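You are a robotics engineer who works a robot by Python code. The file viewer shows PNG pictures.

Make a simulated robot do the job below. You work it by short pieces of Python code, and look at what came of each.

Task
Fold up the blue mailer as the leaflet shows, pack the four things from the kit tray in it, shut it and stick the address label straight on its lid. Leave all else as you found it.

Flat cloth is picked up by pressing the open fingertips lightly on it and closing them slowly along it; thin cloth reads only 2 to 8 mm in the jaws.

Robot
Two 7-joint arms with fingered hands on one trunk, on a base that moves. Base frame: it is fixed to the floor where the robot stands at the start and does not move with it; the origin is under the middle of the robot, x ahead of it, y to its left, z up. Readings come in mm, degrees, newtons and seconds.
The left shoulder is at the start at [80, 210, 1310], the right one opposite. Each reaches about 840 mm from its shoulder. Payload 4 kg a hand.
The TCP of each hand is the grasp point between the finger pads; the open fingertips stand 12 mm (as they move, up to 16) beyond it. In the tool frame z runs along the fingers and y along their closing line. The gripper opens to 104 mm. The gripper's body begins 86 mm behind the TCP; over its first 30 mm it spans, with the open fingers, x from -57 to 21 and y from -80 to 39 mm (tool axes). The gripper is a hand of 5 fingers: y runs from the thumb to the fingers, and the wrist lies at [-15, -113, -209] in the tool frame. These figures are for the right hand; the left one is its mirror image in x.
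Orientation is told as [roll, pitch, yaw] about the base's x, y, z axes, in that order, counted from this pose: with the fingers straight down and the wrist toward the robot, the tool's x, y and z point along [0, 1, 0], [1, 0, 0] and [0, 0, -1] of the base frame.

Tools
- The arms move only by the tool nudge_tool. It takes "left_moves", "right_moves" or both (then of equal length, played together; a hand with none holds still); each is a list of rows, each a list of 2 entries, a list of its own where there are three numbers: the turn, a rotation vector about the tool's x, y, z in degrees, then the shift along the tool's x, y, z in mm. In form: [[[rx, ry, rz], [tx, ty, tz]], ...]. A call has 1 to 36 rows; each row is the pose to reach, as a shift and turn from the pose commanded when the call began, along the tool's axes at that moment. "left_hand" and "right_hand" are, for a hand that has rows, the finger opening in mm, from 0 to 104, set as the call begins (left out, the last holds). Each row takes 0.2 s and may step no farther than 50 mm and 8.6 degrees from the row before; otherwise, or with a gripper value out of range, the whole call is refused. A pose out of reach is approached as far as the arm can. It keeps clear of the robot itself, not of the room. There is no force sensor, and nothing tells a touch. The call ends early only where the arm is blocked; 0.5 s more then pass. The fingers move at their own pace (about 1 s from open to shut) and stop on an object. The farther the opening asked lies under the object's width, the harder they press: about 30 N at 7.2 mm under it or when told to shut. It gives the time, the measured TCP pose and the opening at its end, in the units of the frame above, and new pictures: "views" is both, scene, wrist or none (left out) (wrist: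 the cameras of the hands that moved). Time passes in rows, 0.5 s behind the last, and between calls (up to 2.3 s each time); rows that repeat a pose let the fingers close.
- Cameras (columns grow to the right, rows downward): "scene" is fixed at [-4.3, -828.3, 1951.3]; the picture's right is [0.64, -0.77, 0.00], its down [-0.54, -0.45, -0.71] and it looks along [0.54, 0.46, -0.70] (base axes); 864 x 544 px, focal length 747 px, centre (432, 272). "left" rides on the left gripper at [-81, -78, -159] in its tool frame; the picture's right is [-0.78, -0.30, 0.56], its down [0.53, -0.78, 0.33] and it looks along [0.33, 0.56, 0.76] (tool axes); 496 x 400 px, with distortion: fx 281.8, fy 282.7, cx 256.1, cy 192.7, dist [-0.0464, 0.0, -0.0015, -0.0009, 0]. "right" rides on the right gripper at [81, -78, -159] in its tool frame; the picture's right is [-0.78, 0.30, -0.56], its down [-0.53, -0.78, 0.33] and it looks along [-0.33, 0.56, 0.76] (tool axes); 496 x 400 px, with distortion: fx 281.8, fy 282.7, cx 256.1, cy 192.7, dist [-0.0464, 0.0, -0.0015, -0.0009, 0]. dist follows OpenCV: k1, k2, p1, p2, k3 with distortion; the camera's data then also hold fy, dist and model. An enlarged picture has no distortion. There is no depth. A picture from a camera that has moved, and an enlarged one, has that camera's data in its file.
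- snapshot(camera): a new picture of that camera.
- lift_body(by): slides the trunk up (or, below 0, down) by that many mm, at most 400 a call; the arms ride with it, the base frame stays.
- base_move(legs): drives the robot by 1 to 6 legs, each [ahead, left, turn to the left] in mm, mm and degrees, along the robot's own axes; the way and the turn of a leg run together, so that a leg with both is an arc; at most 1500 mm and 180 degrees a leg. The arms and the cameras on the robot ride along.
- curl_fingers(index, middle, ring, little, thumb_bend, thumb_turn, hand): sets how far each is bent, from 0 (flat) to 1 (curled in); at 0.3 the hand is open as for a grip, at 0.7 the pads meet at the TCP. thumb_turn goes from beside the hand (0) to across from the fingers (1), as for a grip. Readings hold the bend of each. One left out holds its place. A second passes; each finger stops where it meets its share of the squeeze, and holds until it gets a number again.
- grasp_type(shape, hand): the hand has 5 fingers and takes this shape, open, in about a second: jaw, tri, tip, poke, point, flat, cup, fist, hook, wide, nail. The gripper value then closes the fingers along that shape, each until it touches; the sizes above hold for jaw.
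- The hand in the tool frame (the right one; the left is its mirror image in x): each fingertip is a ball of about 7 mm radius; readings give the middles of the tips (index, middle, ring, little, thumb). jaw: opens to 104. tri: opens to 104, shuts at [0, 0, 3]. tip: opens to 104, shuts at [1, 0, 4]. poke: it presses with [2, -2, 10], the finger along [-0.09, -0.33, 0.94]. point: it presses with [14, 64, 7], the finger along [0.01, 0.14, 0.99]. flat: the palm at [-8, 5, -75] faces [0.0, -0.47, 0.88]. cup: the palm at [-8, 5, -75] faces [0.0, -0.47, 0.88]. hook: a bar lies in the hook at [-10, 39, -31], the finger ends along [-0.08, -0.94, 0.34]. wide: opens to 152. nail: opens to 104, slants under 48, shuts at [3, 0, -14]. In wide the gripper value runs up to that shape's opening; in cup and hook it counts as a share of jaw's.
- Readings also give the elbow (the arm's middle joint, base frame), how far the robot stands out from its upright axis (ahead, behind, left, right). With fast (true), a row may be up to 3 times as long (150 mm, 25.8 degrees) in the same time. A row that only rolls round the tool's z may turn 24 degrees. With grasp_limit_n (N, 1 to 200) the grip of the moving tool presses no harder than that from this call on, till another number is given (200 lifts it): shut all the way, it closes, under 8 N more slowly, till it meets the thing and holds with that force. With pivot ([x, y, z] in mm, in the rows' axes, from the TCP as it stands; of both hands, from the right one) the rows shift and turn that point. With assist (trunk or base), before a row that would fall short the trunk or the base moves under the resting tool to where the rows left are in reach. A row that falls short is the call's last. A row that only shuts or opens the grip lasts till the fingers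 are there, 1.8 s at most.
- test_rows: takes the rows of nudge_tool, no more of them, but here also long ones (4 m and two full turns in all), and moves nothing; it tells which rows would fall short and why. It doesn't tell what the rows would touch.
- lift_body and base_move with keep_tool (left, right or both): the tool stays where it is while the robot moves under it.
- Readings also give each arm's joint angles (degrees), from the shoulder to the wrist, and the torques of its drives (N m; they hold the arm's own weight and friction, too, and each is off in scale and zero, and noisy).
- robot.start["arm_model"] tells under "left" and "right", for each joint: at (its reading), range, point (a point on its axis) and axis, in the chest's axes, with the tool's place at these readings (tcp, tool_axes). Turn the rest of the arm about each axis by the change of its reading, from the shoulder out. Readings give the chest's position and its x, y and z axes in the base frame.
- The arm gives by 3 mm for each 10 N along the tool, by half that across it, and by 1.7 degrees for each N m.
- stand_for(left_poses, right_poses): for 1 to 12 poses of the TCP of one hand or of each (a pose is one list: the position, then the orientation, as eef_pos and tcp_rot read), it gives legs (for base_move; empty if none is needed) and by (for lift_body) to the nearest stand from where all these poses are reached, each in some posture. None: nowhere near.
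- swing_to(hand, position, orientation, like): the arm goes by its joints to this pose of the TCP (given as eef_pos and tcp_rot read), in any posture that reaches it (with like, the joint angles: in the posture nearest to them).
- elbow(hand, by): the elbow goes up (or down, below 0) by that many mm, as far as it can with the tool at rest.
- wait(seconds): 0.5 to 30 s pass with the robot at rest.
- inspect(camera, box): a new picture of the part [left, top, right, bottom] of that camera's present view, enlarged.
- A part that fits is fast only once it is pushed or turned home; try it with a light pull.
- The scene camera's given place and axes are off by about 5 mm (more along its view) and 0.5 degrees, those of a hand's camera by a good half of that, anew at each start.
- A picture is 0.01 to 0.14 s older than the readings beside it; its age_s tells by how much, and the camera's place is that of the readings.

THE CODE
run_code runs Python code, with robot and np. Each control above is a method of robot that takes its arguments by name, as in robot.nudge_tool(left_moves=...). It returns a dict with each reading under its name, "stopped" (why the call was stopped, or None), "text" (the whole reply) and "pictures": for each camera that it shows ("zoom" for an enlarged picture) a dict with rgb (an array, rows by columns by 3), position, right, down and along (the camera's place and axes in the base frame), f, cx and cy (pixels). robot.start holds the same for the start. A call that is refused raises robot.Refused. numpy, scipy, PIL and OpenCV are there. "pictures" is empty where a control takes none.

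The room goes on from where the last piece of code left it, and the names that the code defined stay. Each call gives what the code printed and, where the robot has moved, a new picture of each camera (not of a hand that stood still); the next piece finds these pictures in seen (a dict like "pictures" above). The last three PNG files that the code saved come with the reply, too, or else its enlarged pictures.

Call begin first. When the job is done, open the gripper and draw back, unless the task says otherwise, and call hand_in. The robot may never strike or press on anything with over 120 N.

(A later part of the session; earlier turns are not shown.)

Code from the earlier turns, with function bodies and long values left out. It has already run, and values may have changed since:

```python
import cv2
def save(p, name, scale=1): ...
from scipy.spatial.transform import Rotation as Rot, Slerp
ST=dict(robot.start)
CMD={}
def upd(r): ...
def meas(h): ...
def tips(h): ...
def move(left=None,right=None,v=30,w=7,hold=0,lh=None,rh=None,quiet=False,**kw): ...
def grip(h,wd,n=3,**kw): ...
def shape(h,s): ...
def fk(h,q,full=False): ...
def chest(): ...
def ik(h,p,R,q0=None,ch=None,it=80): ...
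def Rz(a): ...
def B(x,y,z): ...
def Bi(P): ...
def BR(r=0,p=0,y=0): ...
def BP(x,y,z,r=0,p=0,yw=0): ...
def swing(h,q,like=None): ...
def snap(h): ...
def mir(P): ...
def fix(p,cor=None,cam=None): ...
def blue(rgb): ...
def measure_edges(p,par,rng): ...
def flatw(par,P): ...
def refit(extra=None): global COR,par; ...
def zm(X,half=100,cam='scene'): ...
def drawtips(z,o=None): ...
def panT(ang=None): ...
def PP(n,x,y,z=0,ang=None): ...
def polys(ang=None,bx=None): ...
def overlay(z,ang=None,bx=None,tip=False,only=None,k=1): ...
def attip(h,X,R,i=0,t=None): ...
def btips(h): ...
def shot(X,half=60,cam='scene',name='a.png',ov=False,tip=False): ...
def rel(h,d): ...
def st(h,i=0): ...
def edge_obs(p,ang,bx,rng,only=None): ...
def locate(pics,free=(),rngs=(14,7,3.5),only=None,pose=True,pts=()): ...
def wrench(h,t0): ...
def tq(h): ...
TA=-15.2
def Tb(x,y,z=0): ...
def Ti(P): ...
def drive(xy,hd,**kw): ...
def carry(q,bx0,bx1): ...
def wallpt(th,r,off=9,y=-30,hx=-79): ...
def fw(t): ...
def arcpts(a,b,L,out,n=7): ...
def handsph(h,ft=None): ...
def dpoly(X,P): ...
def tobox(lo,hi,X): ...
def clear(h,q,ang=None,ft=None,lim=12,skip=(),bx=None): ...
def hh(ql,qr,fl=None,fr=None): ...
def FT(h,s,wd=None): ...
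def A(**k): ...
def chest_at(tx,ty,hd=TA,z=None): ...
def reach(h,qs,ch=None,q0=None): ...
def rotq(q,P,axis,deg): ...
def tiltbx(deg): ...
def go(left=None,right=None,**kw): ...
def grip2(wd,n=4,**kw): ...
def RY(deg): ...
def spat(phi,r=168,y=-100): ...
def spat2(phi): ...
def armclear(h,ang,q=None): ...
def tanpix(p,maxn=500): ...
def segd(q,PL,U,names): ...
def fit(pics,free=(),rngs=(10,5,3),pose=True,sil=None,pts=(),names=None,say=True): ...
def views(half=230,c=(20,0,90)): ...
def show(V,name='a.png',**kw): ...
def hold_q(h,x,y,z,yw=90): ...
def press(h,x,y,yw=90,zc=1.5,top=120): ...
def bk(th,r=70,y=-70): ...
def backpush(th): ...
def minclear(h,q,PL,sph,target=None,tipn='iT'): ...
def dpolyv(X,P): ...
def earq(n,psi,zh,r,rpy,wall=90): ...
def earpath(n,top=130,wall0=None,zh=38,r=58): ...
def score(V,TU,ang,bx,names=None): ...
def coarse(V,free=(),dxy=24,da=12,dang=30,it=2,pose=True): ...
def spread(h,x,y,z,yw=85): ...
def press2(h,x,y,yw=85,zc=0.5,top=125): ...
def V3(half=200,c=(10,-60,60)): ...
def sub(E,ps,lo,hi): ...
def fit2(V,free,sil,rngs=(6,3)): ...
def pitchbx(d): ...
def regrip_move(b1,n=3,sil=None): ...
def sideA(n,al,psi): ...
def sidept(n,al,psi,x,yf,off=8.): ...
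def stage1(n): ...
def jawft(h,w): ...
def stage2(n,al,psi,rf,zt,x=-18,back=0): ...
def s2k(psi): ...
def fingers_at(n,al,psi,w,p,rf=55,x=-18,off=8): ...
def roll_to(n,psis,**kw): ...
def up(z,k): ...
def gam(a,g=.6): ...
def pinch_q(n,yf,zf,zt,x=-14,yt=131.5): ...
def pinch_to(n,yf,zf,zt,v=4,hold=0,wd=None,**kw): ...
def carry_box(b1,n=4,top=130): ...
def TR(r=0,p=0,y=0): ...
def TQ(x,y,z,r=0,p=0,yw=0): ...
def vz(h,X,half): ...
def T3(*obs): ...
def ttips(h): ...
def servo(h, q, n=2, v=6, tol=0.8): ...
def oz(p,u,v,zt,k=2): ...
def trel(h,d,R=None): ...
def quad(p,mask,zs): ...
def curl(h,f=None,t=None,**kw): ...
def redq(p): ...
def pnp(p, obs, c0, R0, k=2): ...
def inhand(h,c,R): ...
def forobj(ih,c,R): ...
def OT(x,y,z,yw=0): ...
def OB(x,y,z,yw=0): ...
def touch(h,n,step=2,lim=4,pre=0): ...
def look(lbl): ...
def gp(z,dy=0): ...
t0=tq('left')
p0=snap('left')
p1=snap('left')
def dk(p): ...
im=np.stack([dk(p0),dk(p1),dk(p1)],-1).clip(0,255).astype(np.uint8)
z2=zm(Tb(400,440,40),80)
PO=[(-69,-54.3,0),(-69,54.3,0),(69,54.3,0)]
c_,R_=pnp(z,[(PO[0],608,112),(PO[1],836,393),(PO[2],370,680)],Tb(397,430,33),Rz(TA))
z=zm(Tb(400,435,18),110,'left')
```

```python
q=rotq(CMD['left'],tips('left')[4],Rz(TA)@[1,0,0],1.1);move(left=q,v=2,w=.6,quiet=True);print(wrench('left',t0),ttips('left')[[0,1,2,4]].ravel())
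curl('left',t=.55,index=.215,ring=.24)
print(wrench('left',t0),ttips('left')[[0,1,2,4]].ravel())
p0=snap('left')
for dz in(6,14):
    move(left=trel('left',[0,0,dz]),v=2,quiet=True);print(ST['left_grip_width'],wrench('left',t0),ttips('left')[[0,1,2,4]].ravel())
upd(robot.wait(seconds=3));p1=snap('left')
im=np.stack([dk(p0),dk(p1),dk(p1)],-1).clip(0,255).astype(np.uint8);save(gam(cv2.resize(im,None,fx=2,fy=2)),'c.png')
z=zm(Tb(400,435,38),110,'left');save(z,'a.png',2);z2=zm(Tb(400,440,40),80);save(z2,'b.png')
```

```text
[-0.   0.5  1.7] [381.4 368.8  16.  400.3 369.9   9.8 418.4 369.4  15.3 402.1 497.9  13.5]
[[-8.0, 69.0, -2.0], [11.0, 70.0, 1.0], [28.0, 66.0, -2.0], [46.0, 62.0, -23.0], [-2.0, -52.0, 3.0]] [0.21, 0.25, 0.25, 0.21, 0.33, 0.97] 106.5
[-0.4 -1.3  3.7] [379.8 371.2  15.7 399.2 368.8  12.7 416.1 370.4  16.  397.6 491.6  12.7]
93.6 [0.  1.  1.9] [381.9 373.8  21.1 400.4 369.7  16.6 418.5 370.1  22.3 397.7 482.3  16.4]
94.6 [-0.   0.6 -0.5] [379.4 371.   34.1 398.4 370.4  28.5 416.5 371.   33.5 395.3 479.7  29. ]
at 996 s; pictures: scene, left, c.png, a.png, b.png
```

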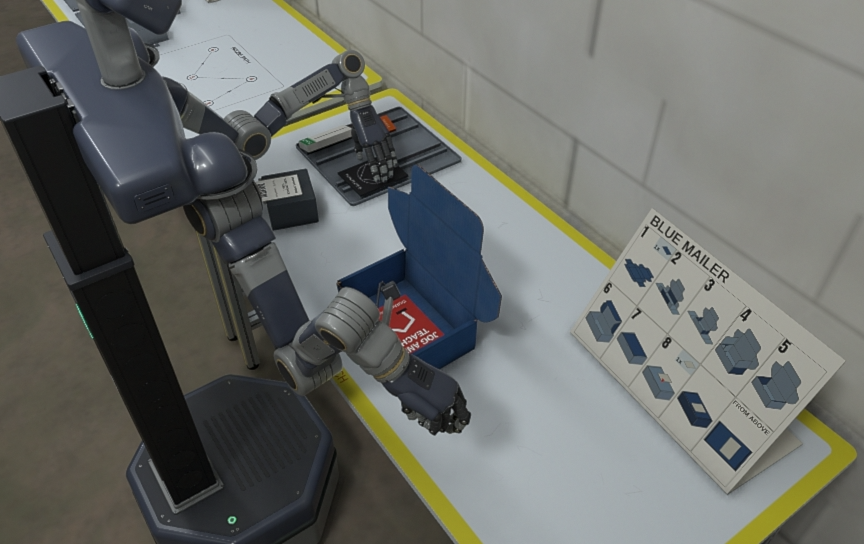

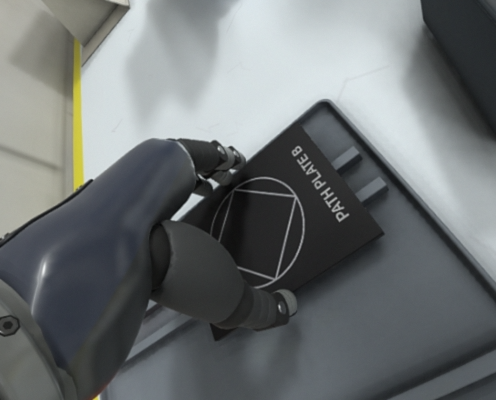

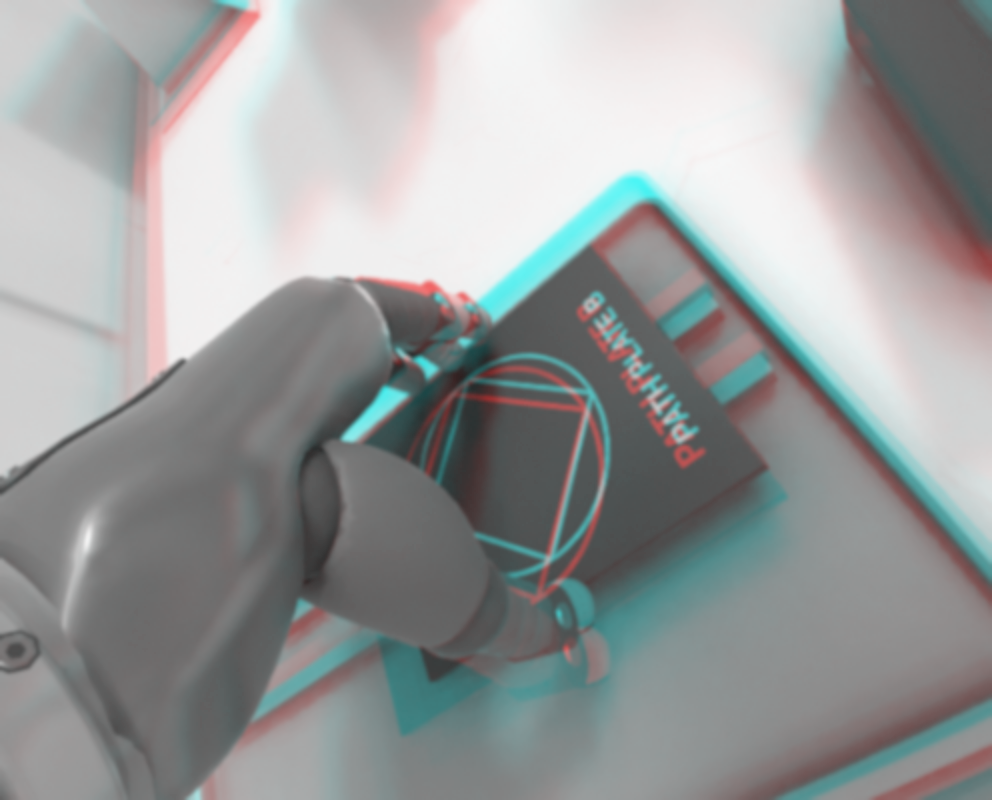

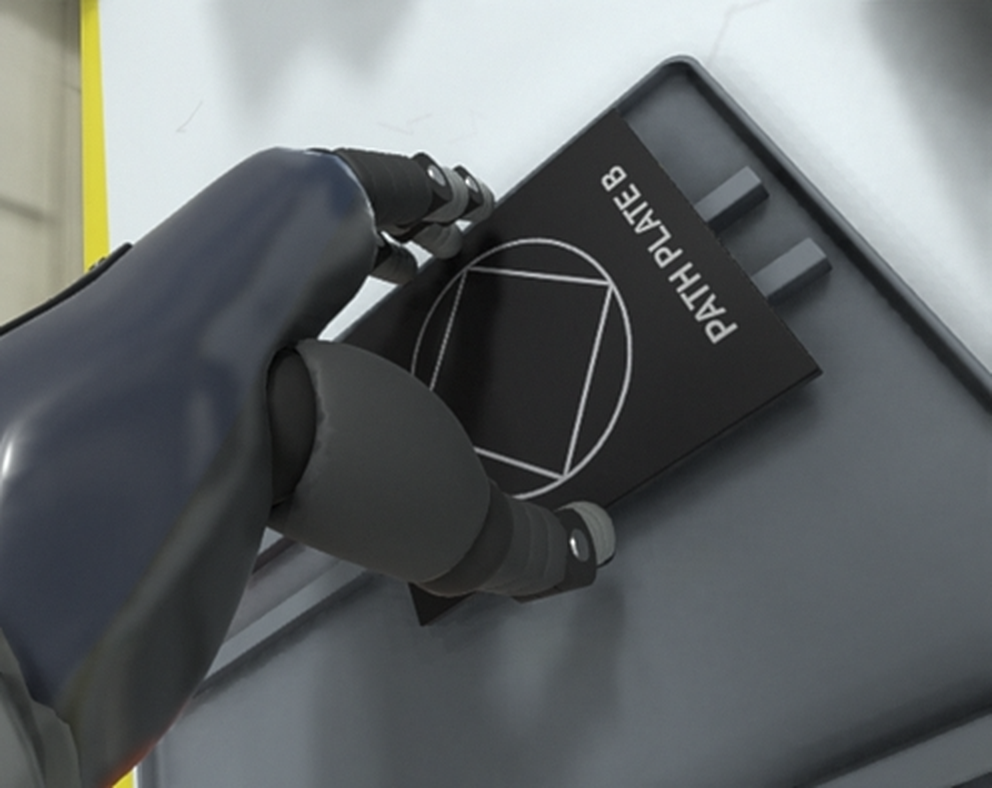

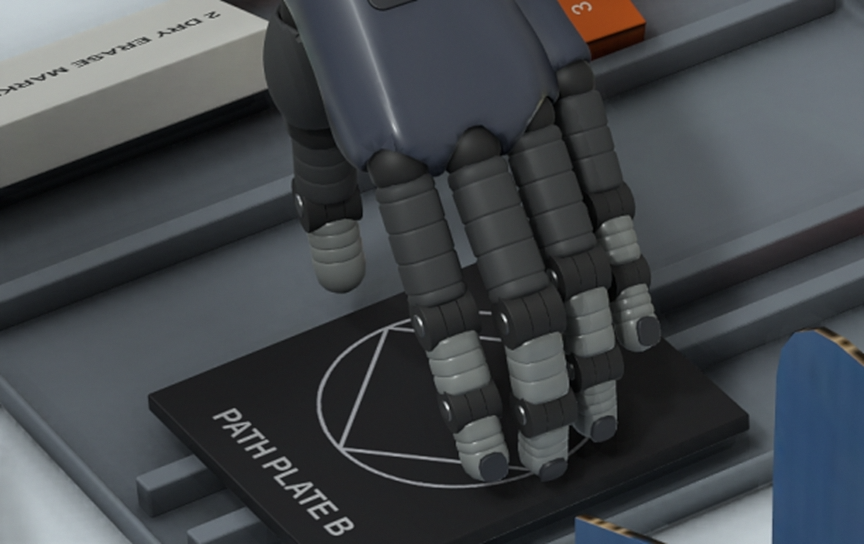

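```python
PC=[oz(z,619,110,20),oz(z,820,370,20),oz(z,420,622,20)];print(PC)
move(left=trel('left',[0,0,10]),v=5,quiet=True)
curl('left',middle=.22,index=.175,ring=.205,little=.2,t=.3)
cx=(PC[0][0]+PC[2][0])/2;yr=PC[0][1]+(PC[2][1]-PC[1][1])/2;ang=np.degrees(np.arctan2(*(PC[2]-PC[1])[[1,0]]));print(cx,yr,ang)
```

```text
[array([325.8, 365.9,  20. ]), array([326.6, 472.2,  20. ]), array([464.3, 470.9,  20. ])]
[[-9.0, 77.0, -6.0], [11.0, 73.0, 2.0], [29.0, 73.0, -5.0], [46.0, 62.0, -23.0], [1.0, -59.0, 2.0]] [0.17, 0.22, 0.2, 0.21, 0.33, 0.98] 121.3
395.05 365.25 -0.5409026911862438
at 997 s; pictures: scene, left
```

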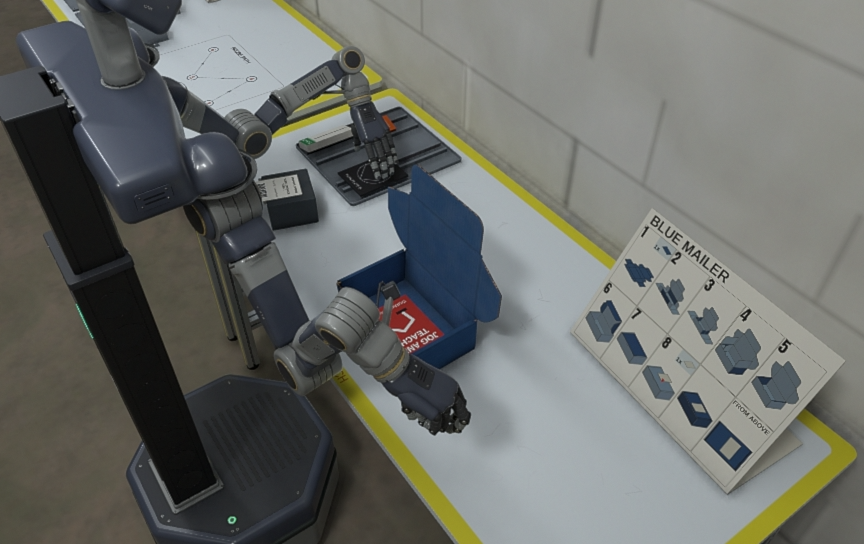

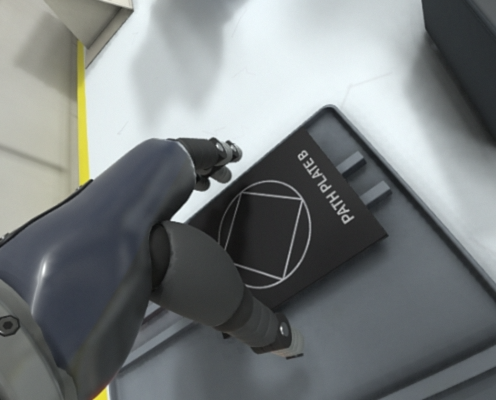

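```python
Rg=TR(0,0,-95.5)
def gp(y,z): return attip('left',Tb(395.5,y,z),Rg,i=1)
go(left=gp(353,32),v=10,quiet=True);servo('left',gp(353,32));t0=tq('left');print(ttips('left')[[0,1,2,4]].ravel())
move(left=trel('left',[0,0,-13]),v=4,quiet=True);print(wrench('left',t0),ttips('left')[[0,1,2,4]].ravel())
move(left=trel('left',[0,17,0]),v=4,quiet=True);print(wrench('left',t0),ttips('left')[[0,1,2,4]].ravel())
move(left=trel('left',[0,-2,-5]),v=2.5,quiet=True);print(wrench('left',t0),ttips('left')[[0,1,2,4]].ravel())
z=zm(Tb(400,435,18),110,'left');save(z,'a.png',2)
```

```text
[376.3 350.2  40.  395.9 352.4  31.8 413.9 350.3  38.5 399.3 484.8  32.6]
[ 1.1 -1.3  1.1] [375.1 350.9  28.  394.7 353.   19.7 412.7 350.9  26.4 398.4 485.5  20.6]
[0.4 0.  0.7] [376.5 368.   27.6 396.3 370.2  21.2 414.1 368.1  26.  399.5 502.6  20.2]
[0.5 0.2 1.1] [374.8 365.1  21.7 395.  366.9  14.9 412.4 365.1  20.1 398.  499.7  14.3]
at 1002 s; pictures: scene, left, a.png
```

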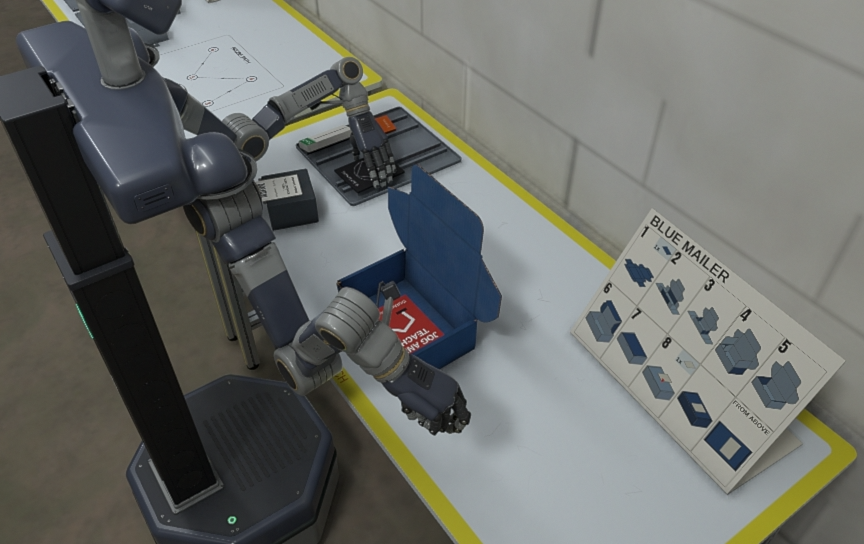

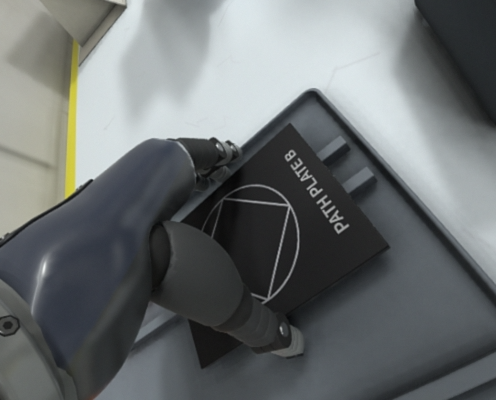

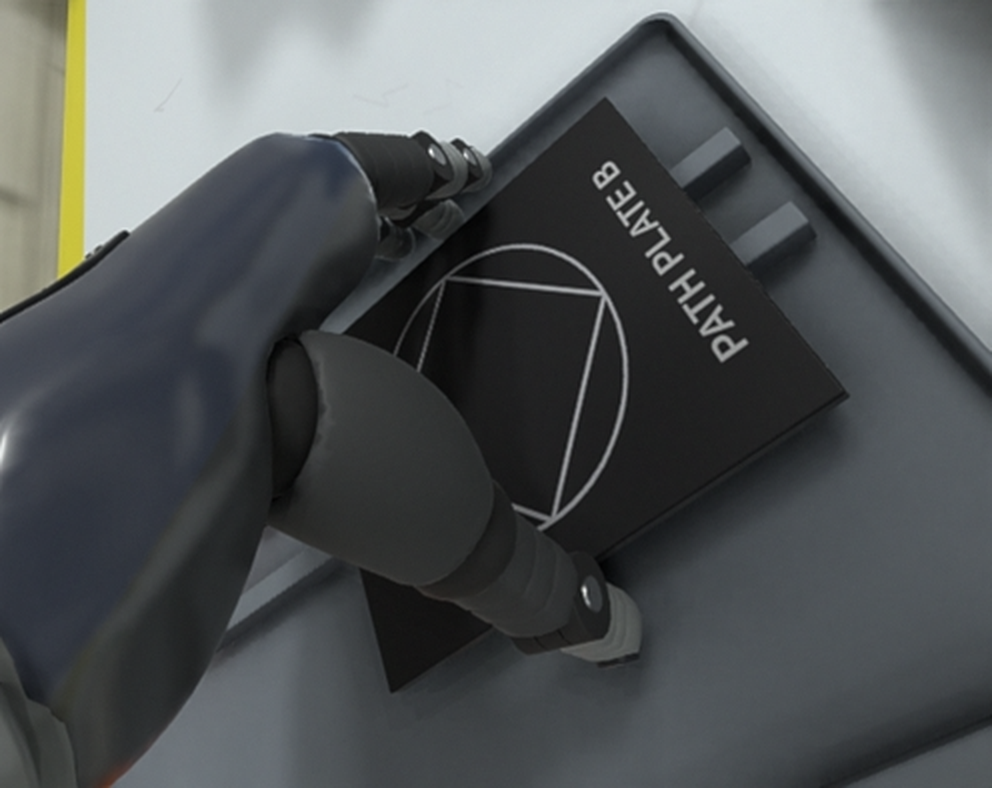

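```python
PC=[oz(z,605,98,20),oz(z,846,392,20),oz(z,391,689,20)];print(PC,(PC[0]+PC[2])/2)
curl('left',t=.55);print(wrench('left',t0),ttips('left')[[0,1,2,4]].ravel())
for dz in(6,12):
    move(left=trel('left',[0,0,dz]),v=2,quiet=True);print(ST['left_grip_width'],wrench('left',t0),ttips('left')[[0,1,2,4]].ravel())
p0=snap('left')
if ST['left_grip_width']>104:
    q0=CMD['left'];move(left=[trel('left',[0,0,22]),q0,trel('left',[0,0,22]),q0,trel('left',[20,0,5]),q0,trel('left',[0,20,5]),q0],v=25,quiet=True)
p1=snap('left');print(ST['left_grip_width'])
im=np.stack([dk(p0),dk(p1),dk(p1)],-1).clip(0,255).astype(np.uint8);save(gam(cv2.resize(im,None,fx=2,fy=2)),'c.png')
z=zm(Tb(400,435,38),110,'left');save(z,'a.png',2);z2=zm(Tb(400,440,40),80);save(z2,'b.png')
```

```text
[array([327.8, 376.9,  20. ]), array([324.9, 485.5,  20. ]), array([463.3, 487.6,  20. ])] [395.6 432.2  20. ]
[[-8.0, 77.0, -7.0], [11.0, 72.0, 3.0], [29.0, 73.0, -5.0], [46.0, 62.0, -23.0], [0.0, -49.0, 3.0]] [0.16, 0.23, 0.2, 0.21, 0.33, 1.0] 112.4
[ 0.9 -0.9  0.4] [375.6 364.5  22.3 394.9 367.6  13.  412.5 364.8  20.5 396.1 489.3  13.2]
112.9 [ 0.5 -0.1 -1.1] [376.8 365.2  26.4 394.9 369.3  17.  413.6 365.6  24.6 398.6 491.1  17.7]
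112.9 [ 0.3  0.4 -1.3] [375.5 365.7  39.5 393.5 369.8  30.1 412.3 366.   37.6 397.2 491.6  30.8]
113.0
at 1008 s; pictures: scene, left, c.png, a.png, b.png
```

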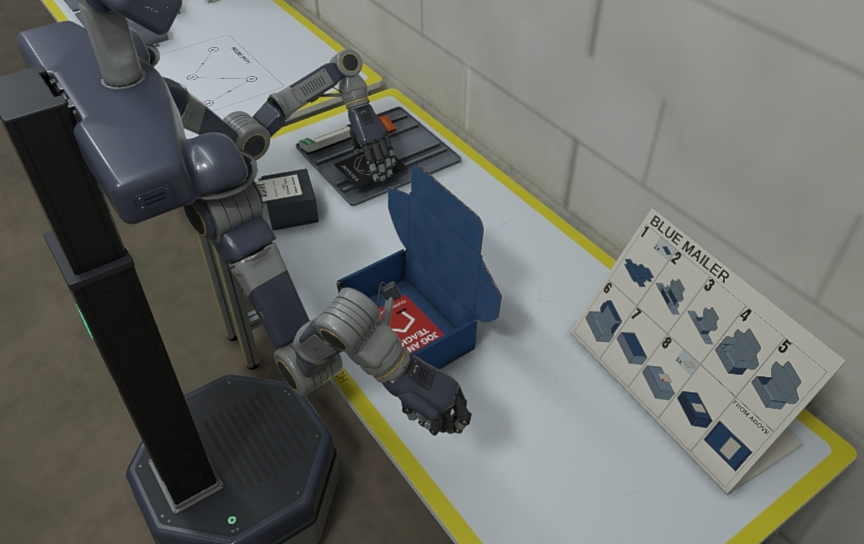

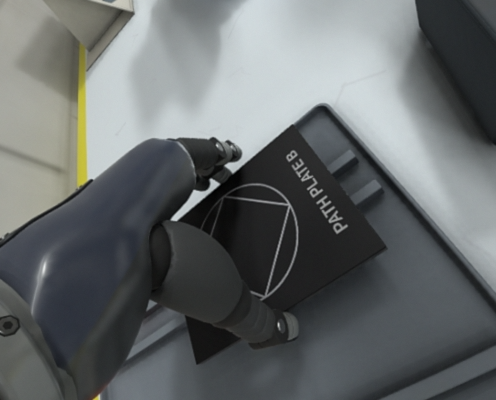

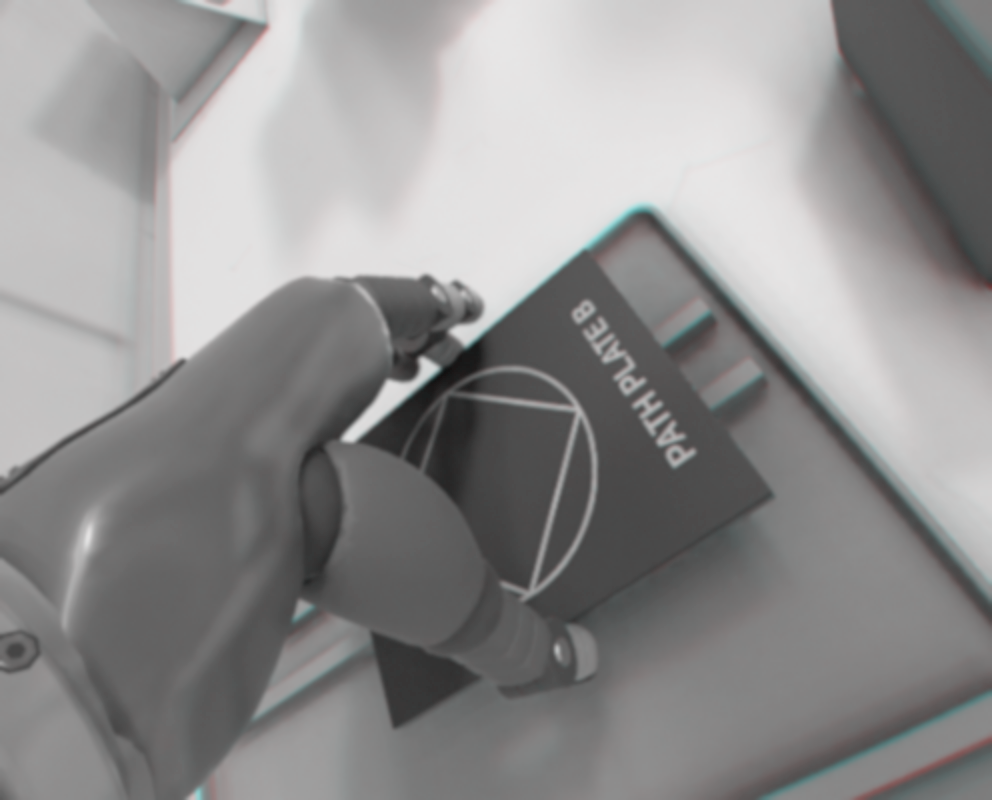

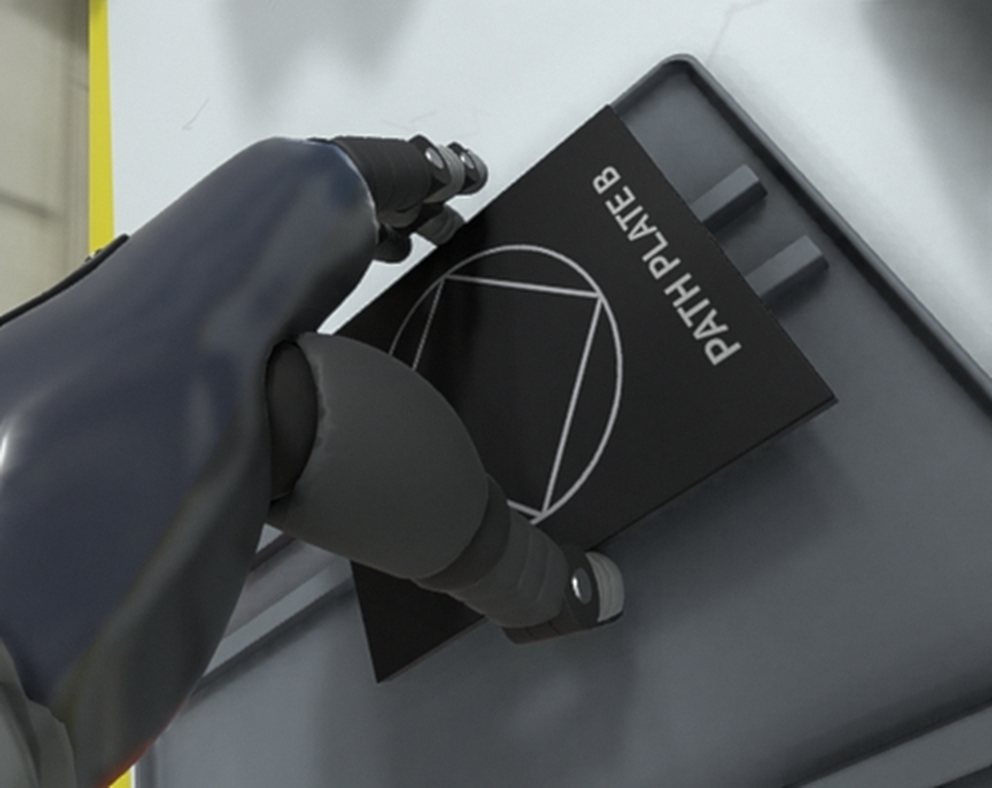

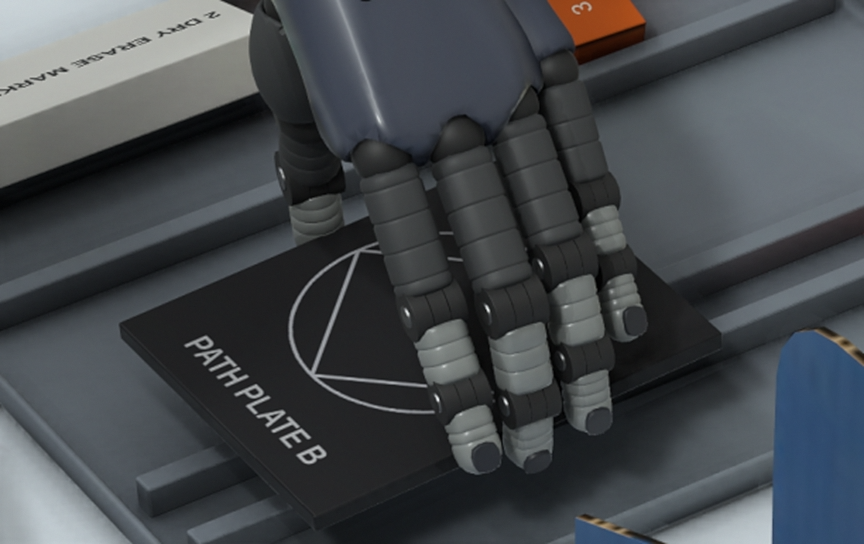

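```python
c_,R_=pnp(z,[(PO[0],608,105),(PO[1],835,395),(PO[2],378,680)],Tb(395,432,38),Rz(TA));print(Ti(c_),Rot.from_matrix(Rz(TA).T@R_).as_euler('xyz',degrees=True))
IH=inhand('left',c_,R_);print(IH[0])
for x in(-4,-2,0,2):
    for zz in(16,50,85): print(x,zz,clear('left',OB(x,0,zz,90),lim=9,skip=('floor','table')))
go(left=[OT(400,425,75,10),OT(420,350,100,60),OT(410,300,140,90)],v=20,w=5,quiet=True);print(ST['left_grip_width'],ST['left_joint angles'])
```

```text
pnp [ 1.1 -2.9  0.3 -0.8 -2.8  0.4] res 0.00
[396.8 429.5  38.3] [-0.1 -2.9  0.4]
[ 6.2 11.7 -2.9]
-4 16 {'front': ('t', -3)}
-4 50 {'front': ('t', -1)}
-4 85 {'front': ('t', 9)}
-2 16 {'front': ('t', -1)}
-2 50 {'front': ('t', 1)}
-2 85 {}
0 16 {'front': ('t', 1), 'back': ('iT', 8)}
0 50 {'front': ('t', 3), 'back': ('iT', 9)}
0 85 {}
2 16 {'front': ('t', 3), 'back': ('iT', 6)}
2 50 {'front': ('t', 5), 'back': ('iT', 7)}
2 85 {'back': ('rT', 8), 'lid': ('rT', 8)}
113.0 [-19.5, 40.2, -3.9, 88.4, -5.7, -92.0, 16.2]
at 1012 s; pictures: scene, left
```

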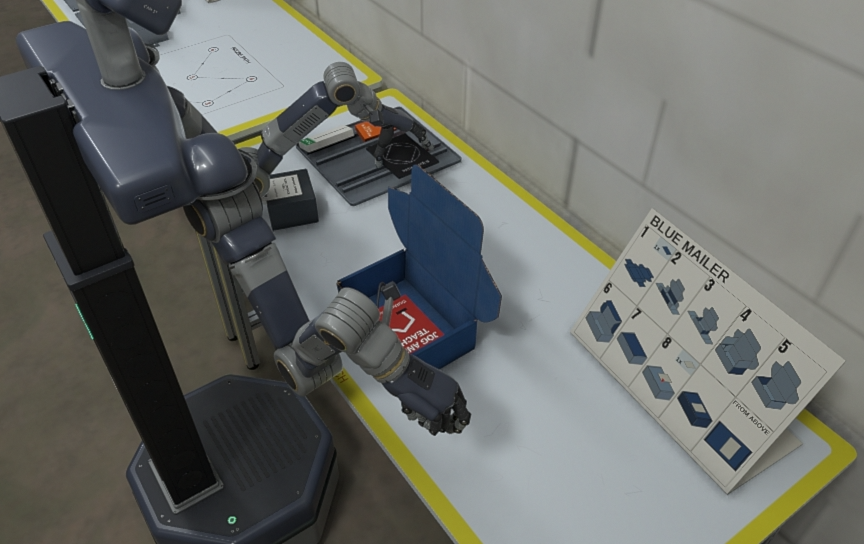

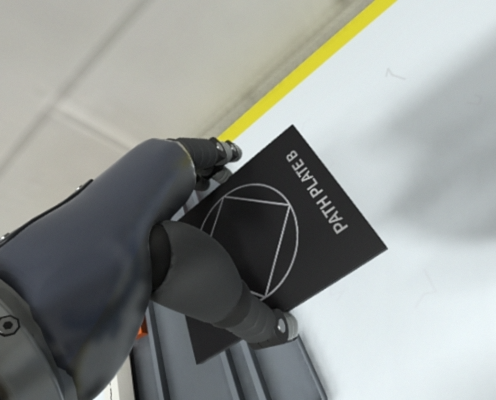

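```python
drive(Tb(-225,280)[:2],TA)
go(left=[OT(230,275,140,90),OT(160,268,140,90)],v=20,quiet=True);print(ST['left_grip_width'])
drive(Tb(-225,-25)[:2],TA);print(ST['left_grip_width'],Bi(meas('left')[0]))
q=OB(3.5,0,105,90);go(left=q,v=15,quiet=True);print(servo('left',q))
V=views(170);show(V)
```

```text
robot [418.2, 270.4, -15.2] [-223.5  281.7]
113.0
robot [338.3, -18.1, -15.5] [-224.9  -17.7]
113.0 [-41.3   1.5 138.5]
[-0.4  0.5 -0.7]
at 1022 s; pictures: scene, right, left, a.png
```

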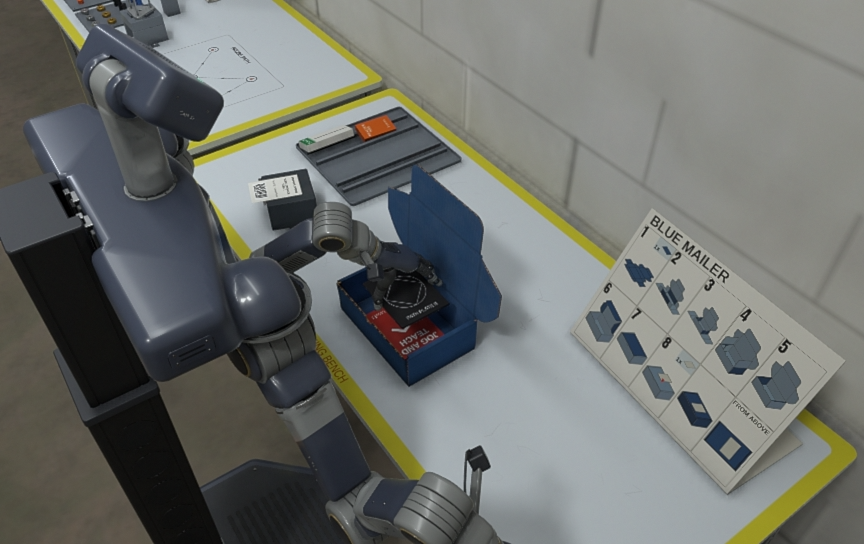

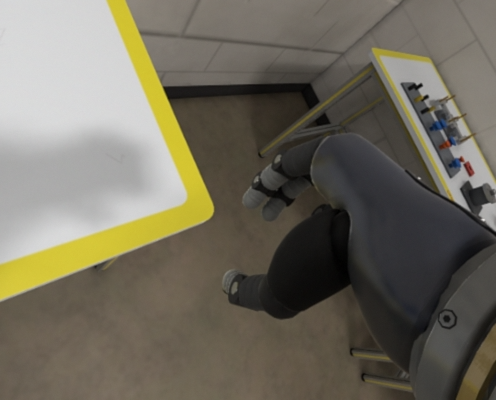

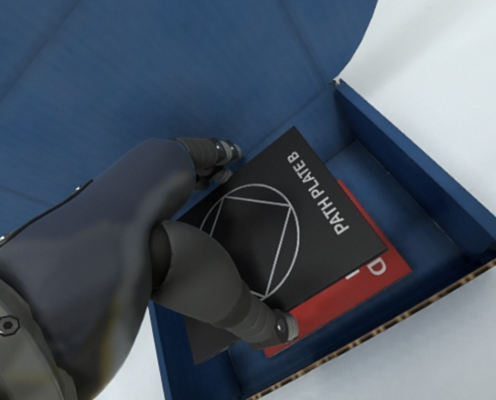

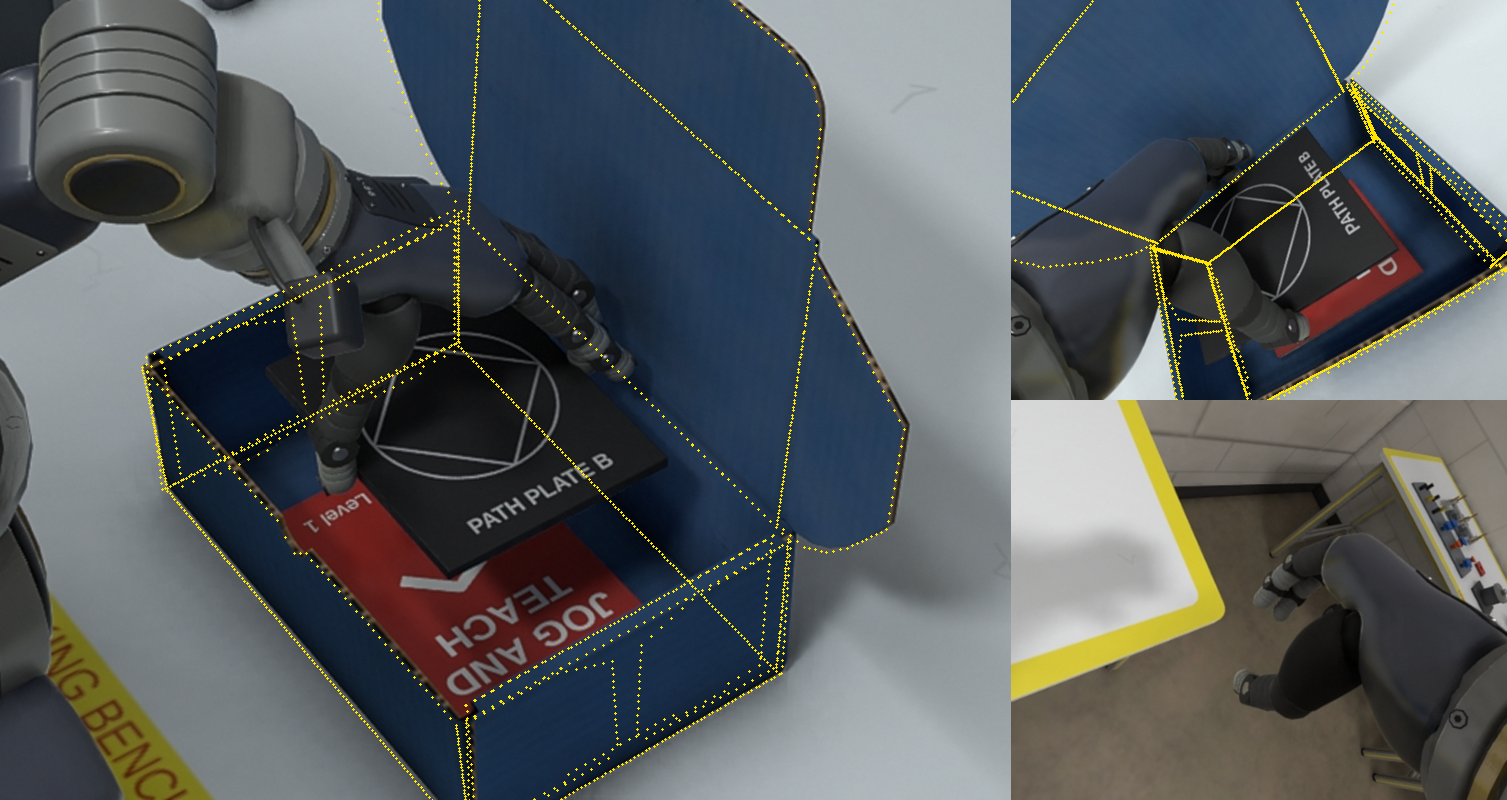

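```python
go(left=OB(3.5,0,35,90),v=10,quiet=True);print(btips('left')[[0,1,2,4]].ravel(),clear('left',meas('left'),lim=10,skip=('floor','table')))
touch('left',4,pre=14,lim=2.5)
z=zm(B(0,0,10),110,'left');save(z,'a.png',2)
```

```text
[ 65.9 -22.1  39.3  62.   -4.4  29.   65.9  14.6  35.7 -59.8   0.3  29.4] {'front': ('t', 4), 'back': ('rT', 6)}
[ 1.  -1.6  0.5] [23.8 13.5 20.2 13.9]
[ 1.3 -2.3 -0.7] [20.7 10.4 17.1 10.8]
[-0.2 -2.3  1.7] [20.8 10.1 17.2 10.5]
[ 0.5 -1.7  1.7] [18.2 10.9 14.6  7.6]
at 1028 s; pictures: scene, left, a.png
```

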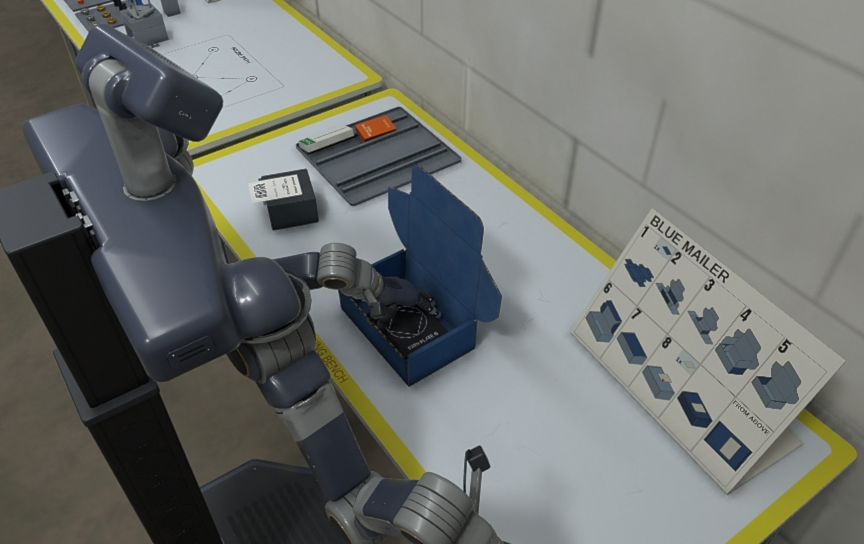

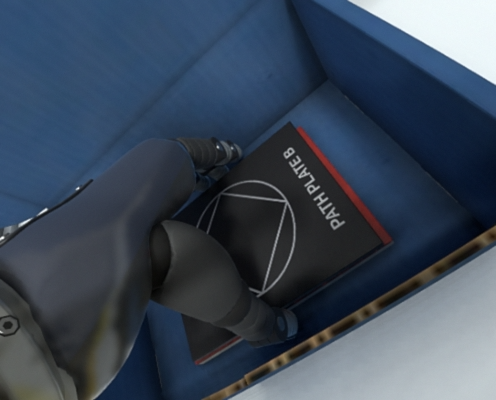

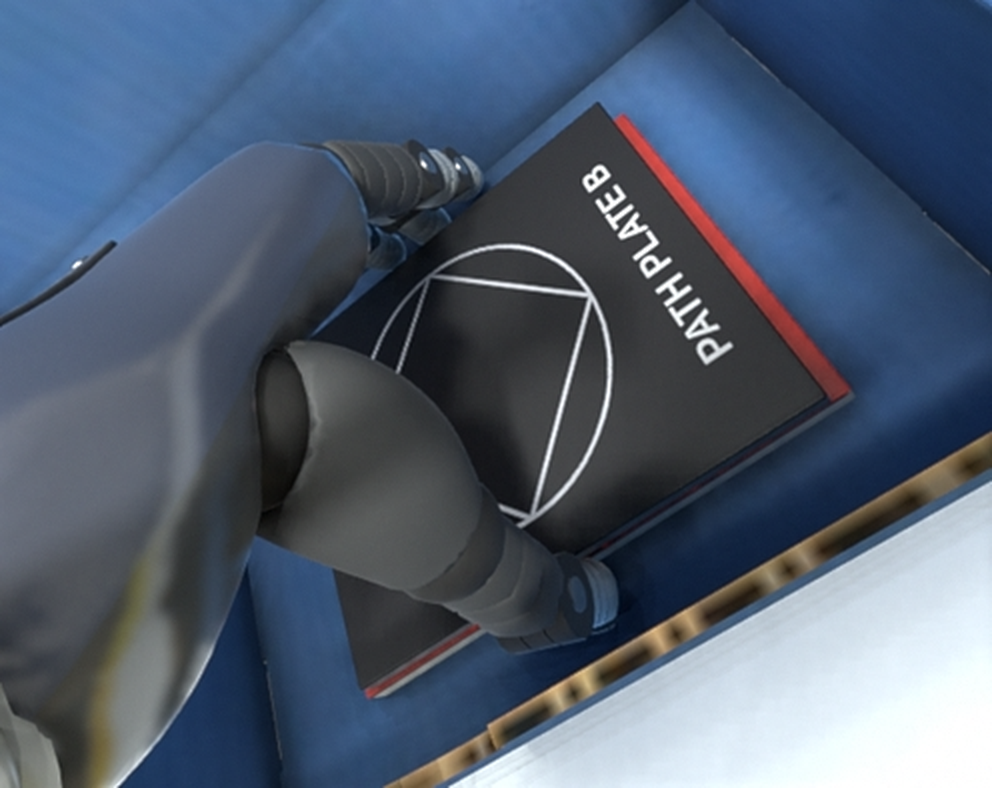

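```python
move(left=rel('left',[0,0,1.5]),v=2,quiet=True)
curl('left',t=.345)
move(left=rel('left',[0,0,26]),v=5,quiet=True)
curl('left',f=.9,t=.35)
R_=BR(0,0,0);qa=attip('left',B(-63,0,34),R_,i=4);qb=attip('left',B(-63,0,10),R_,i=4);qc=attip('left',B(-43,0,10),R_,i=4)
print([clear('left',q,lim=9,skip=('floor','table')) for q in(qa,qb,qc)])
go(left=[qa,qb],v=6,w=3,quiet=True);t0=tq('left');print(btips('left')[4])
go(left=qc,v=4,quiet=True);print(wrench('left',t0),btips('left')[4])
go(left=[rel('left',[-6,0,0]),rel('left',[-6,0,90]),rel('left',[-25,0,130])],v=20,quiet=True)
V=views(160);show(V);z=zm(B(0,0,10),110,'left');save(z,'b.png',2)
```

```text
[[-8.0, 77.0, -7.0], [11.0, 74.0, 1.0], [29.0, 73.0, -5.0], [46.0, 62.0, -23.0], [5.0, -55.0, 2.0]] [0.16, 0.22, 0.2, 0.21, 0.33, 1.0] 117.8
[[-8.0, 15.0, 4.0], [10.0, 10.0, -3.0], [28.0, 11.0, -2.0], [42.0, 9.0, -10.0], [5.0, -53.0, 3.0]] [0.64, 0.71, 0.68, 0.68, 0.36, 1.0] 53.9
[{'front': ('t', 3)}, {'front': ('t', 1)}, {}]
[-63.2  -1.3   9.6]
[-0.6 -0.5 -0.3] [-41.7   8.2  13.1]
at 1039 s; pictures: scene, left, a.png, b.png
```

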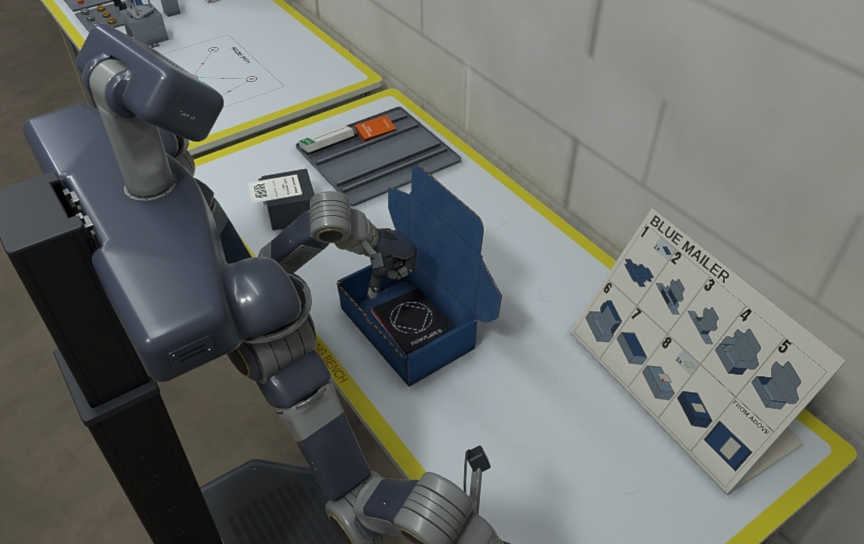

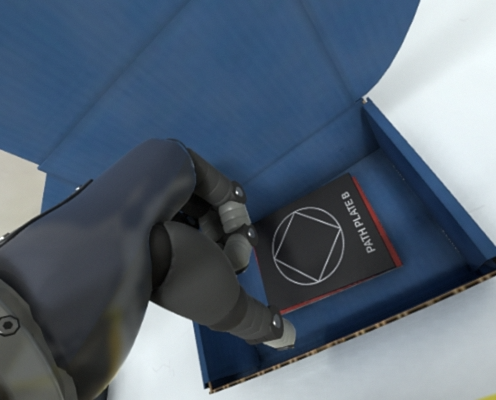

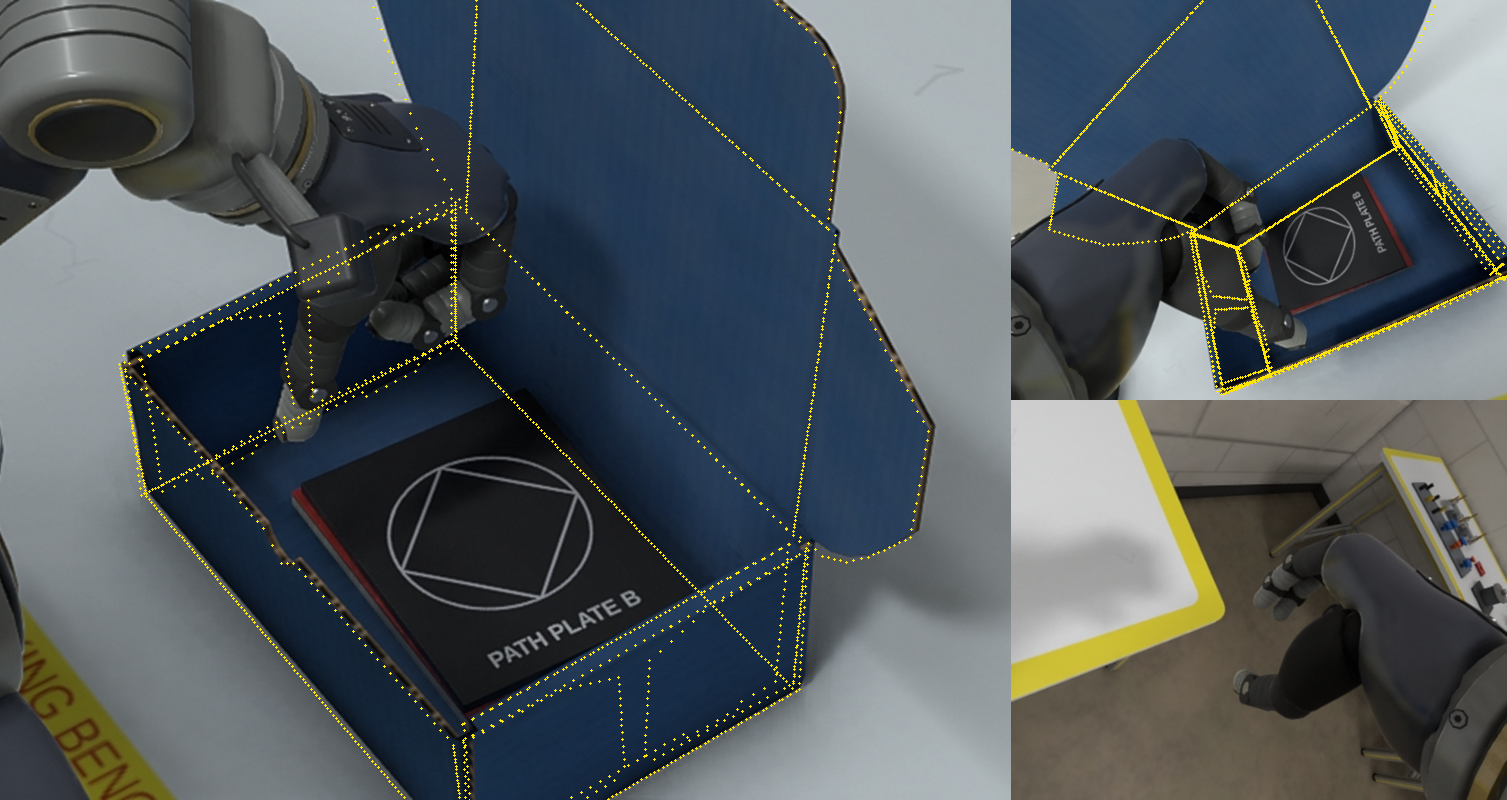

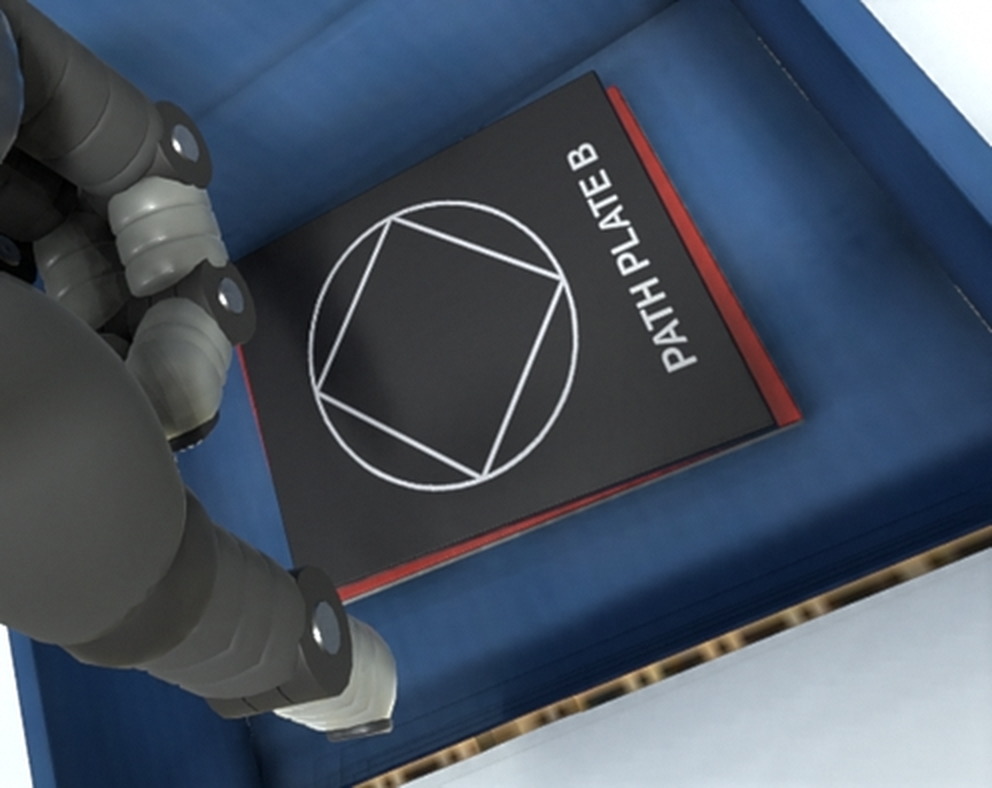

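```python
shape('left','tri');grip('left',70,3)
drive(Tb(-222,300)[:2],TA)
go(left=[TQ(260,330,160),TQ(330,520,150,0,0,-50)],v=35,quiet=True)
drive(Tb(-170,310)[:2],TA)
go(left=TQ(385,660,110,0,0,-90),v=35)
KM=[zm(Tb(375,612,25),100,'left')];save(KM[0],'a.png',2)
go(left=TQ(380,612,80,0,0,-90),v=25,quiet=True)
KM.append(zm(Tb(375,612,25),100,'left'));save(KM[1],'b.png',2);print(ST['left_fingertips'])
```

```text
robot [427.3, 291.0, -15.2] [-220.1  303.9]
robot [476.0, 285.7, -15.1] [-171.7  311.6]
left at [1105.3  476.1  911.2] err [ 0.7  0.1 -1.3] rot err 0.3 grip 71.5 q [  28.   65.   -2.   37.   38. -115. -104.]
[[-8.2, 42.5, 3.9], [9.1, 41.3, 4.4], [25.3, -7.1, -55.3], [35.0, -8.6, -61.0], [0.3, -41.9, 3.3]]
at 1051 s; pictures: scene, right, left, a.png, b.png
```

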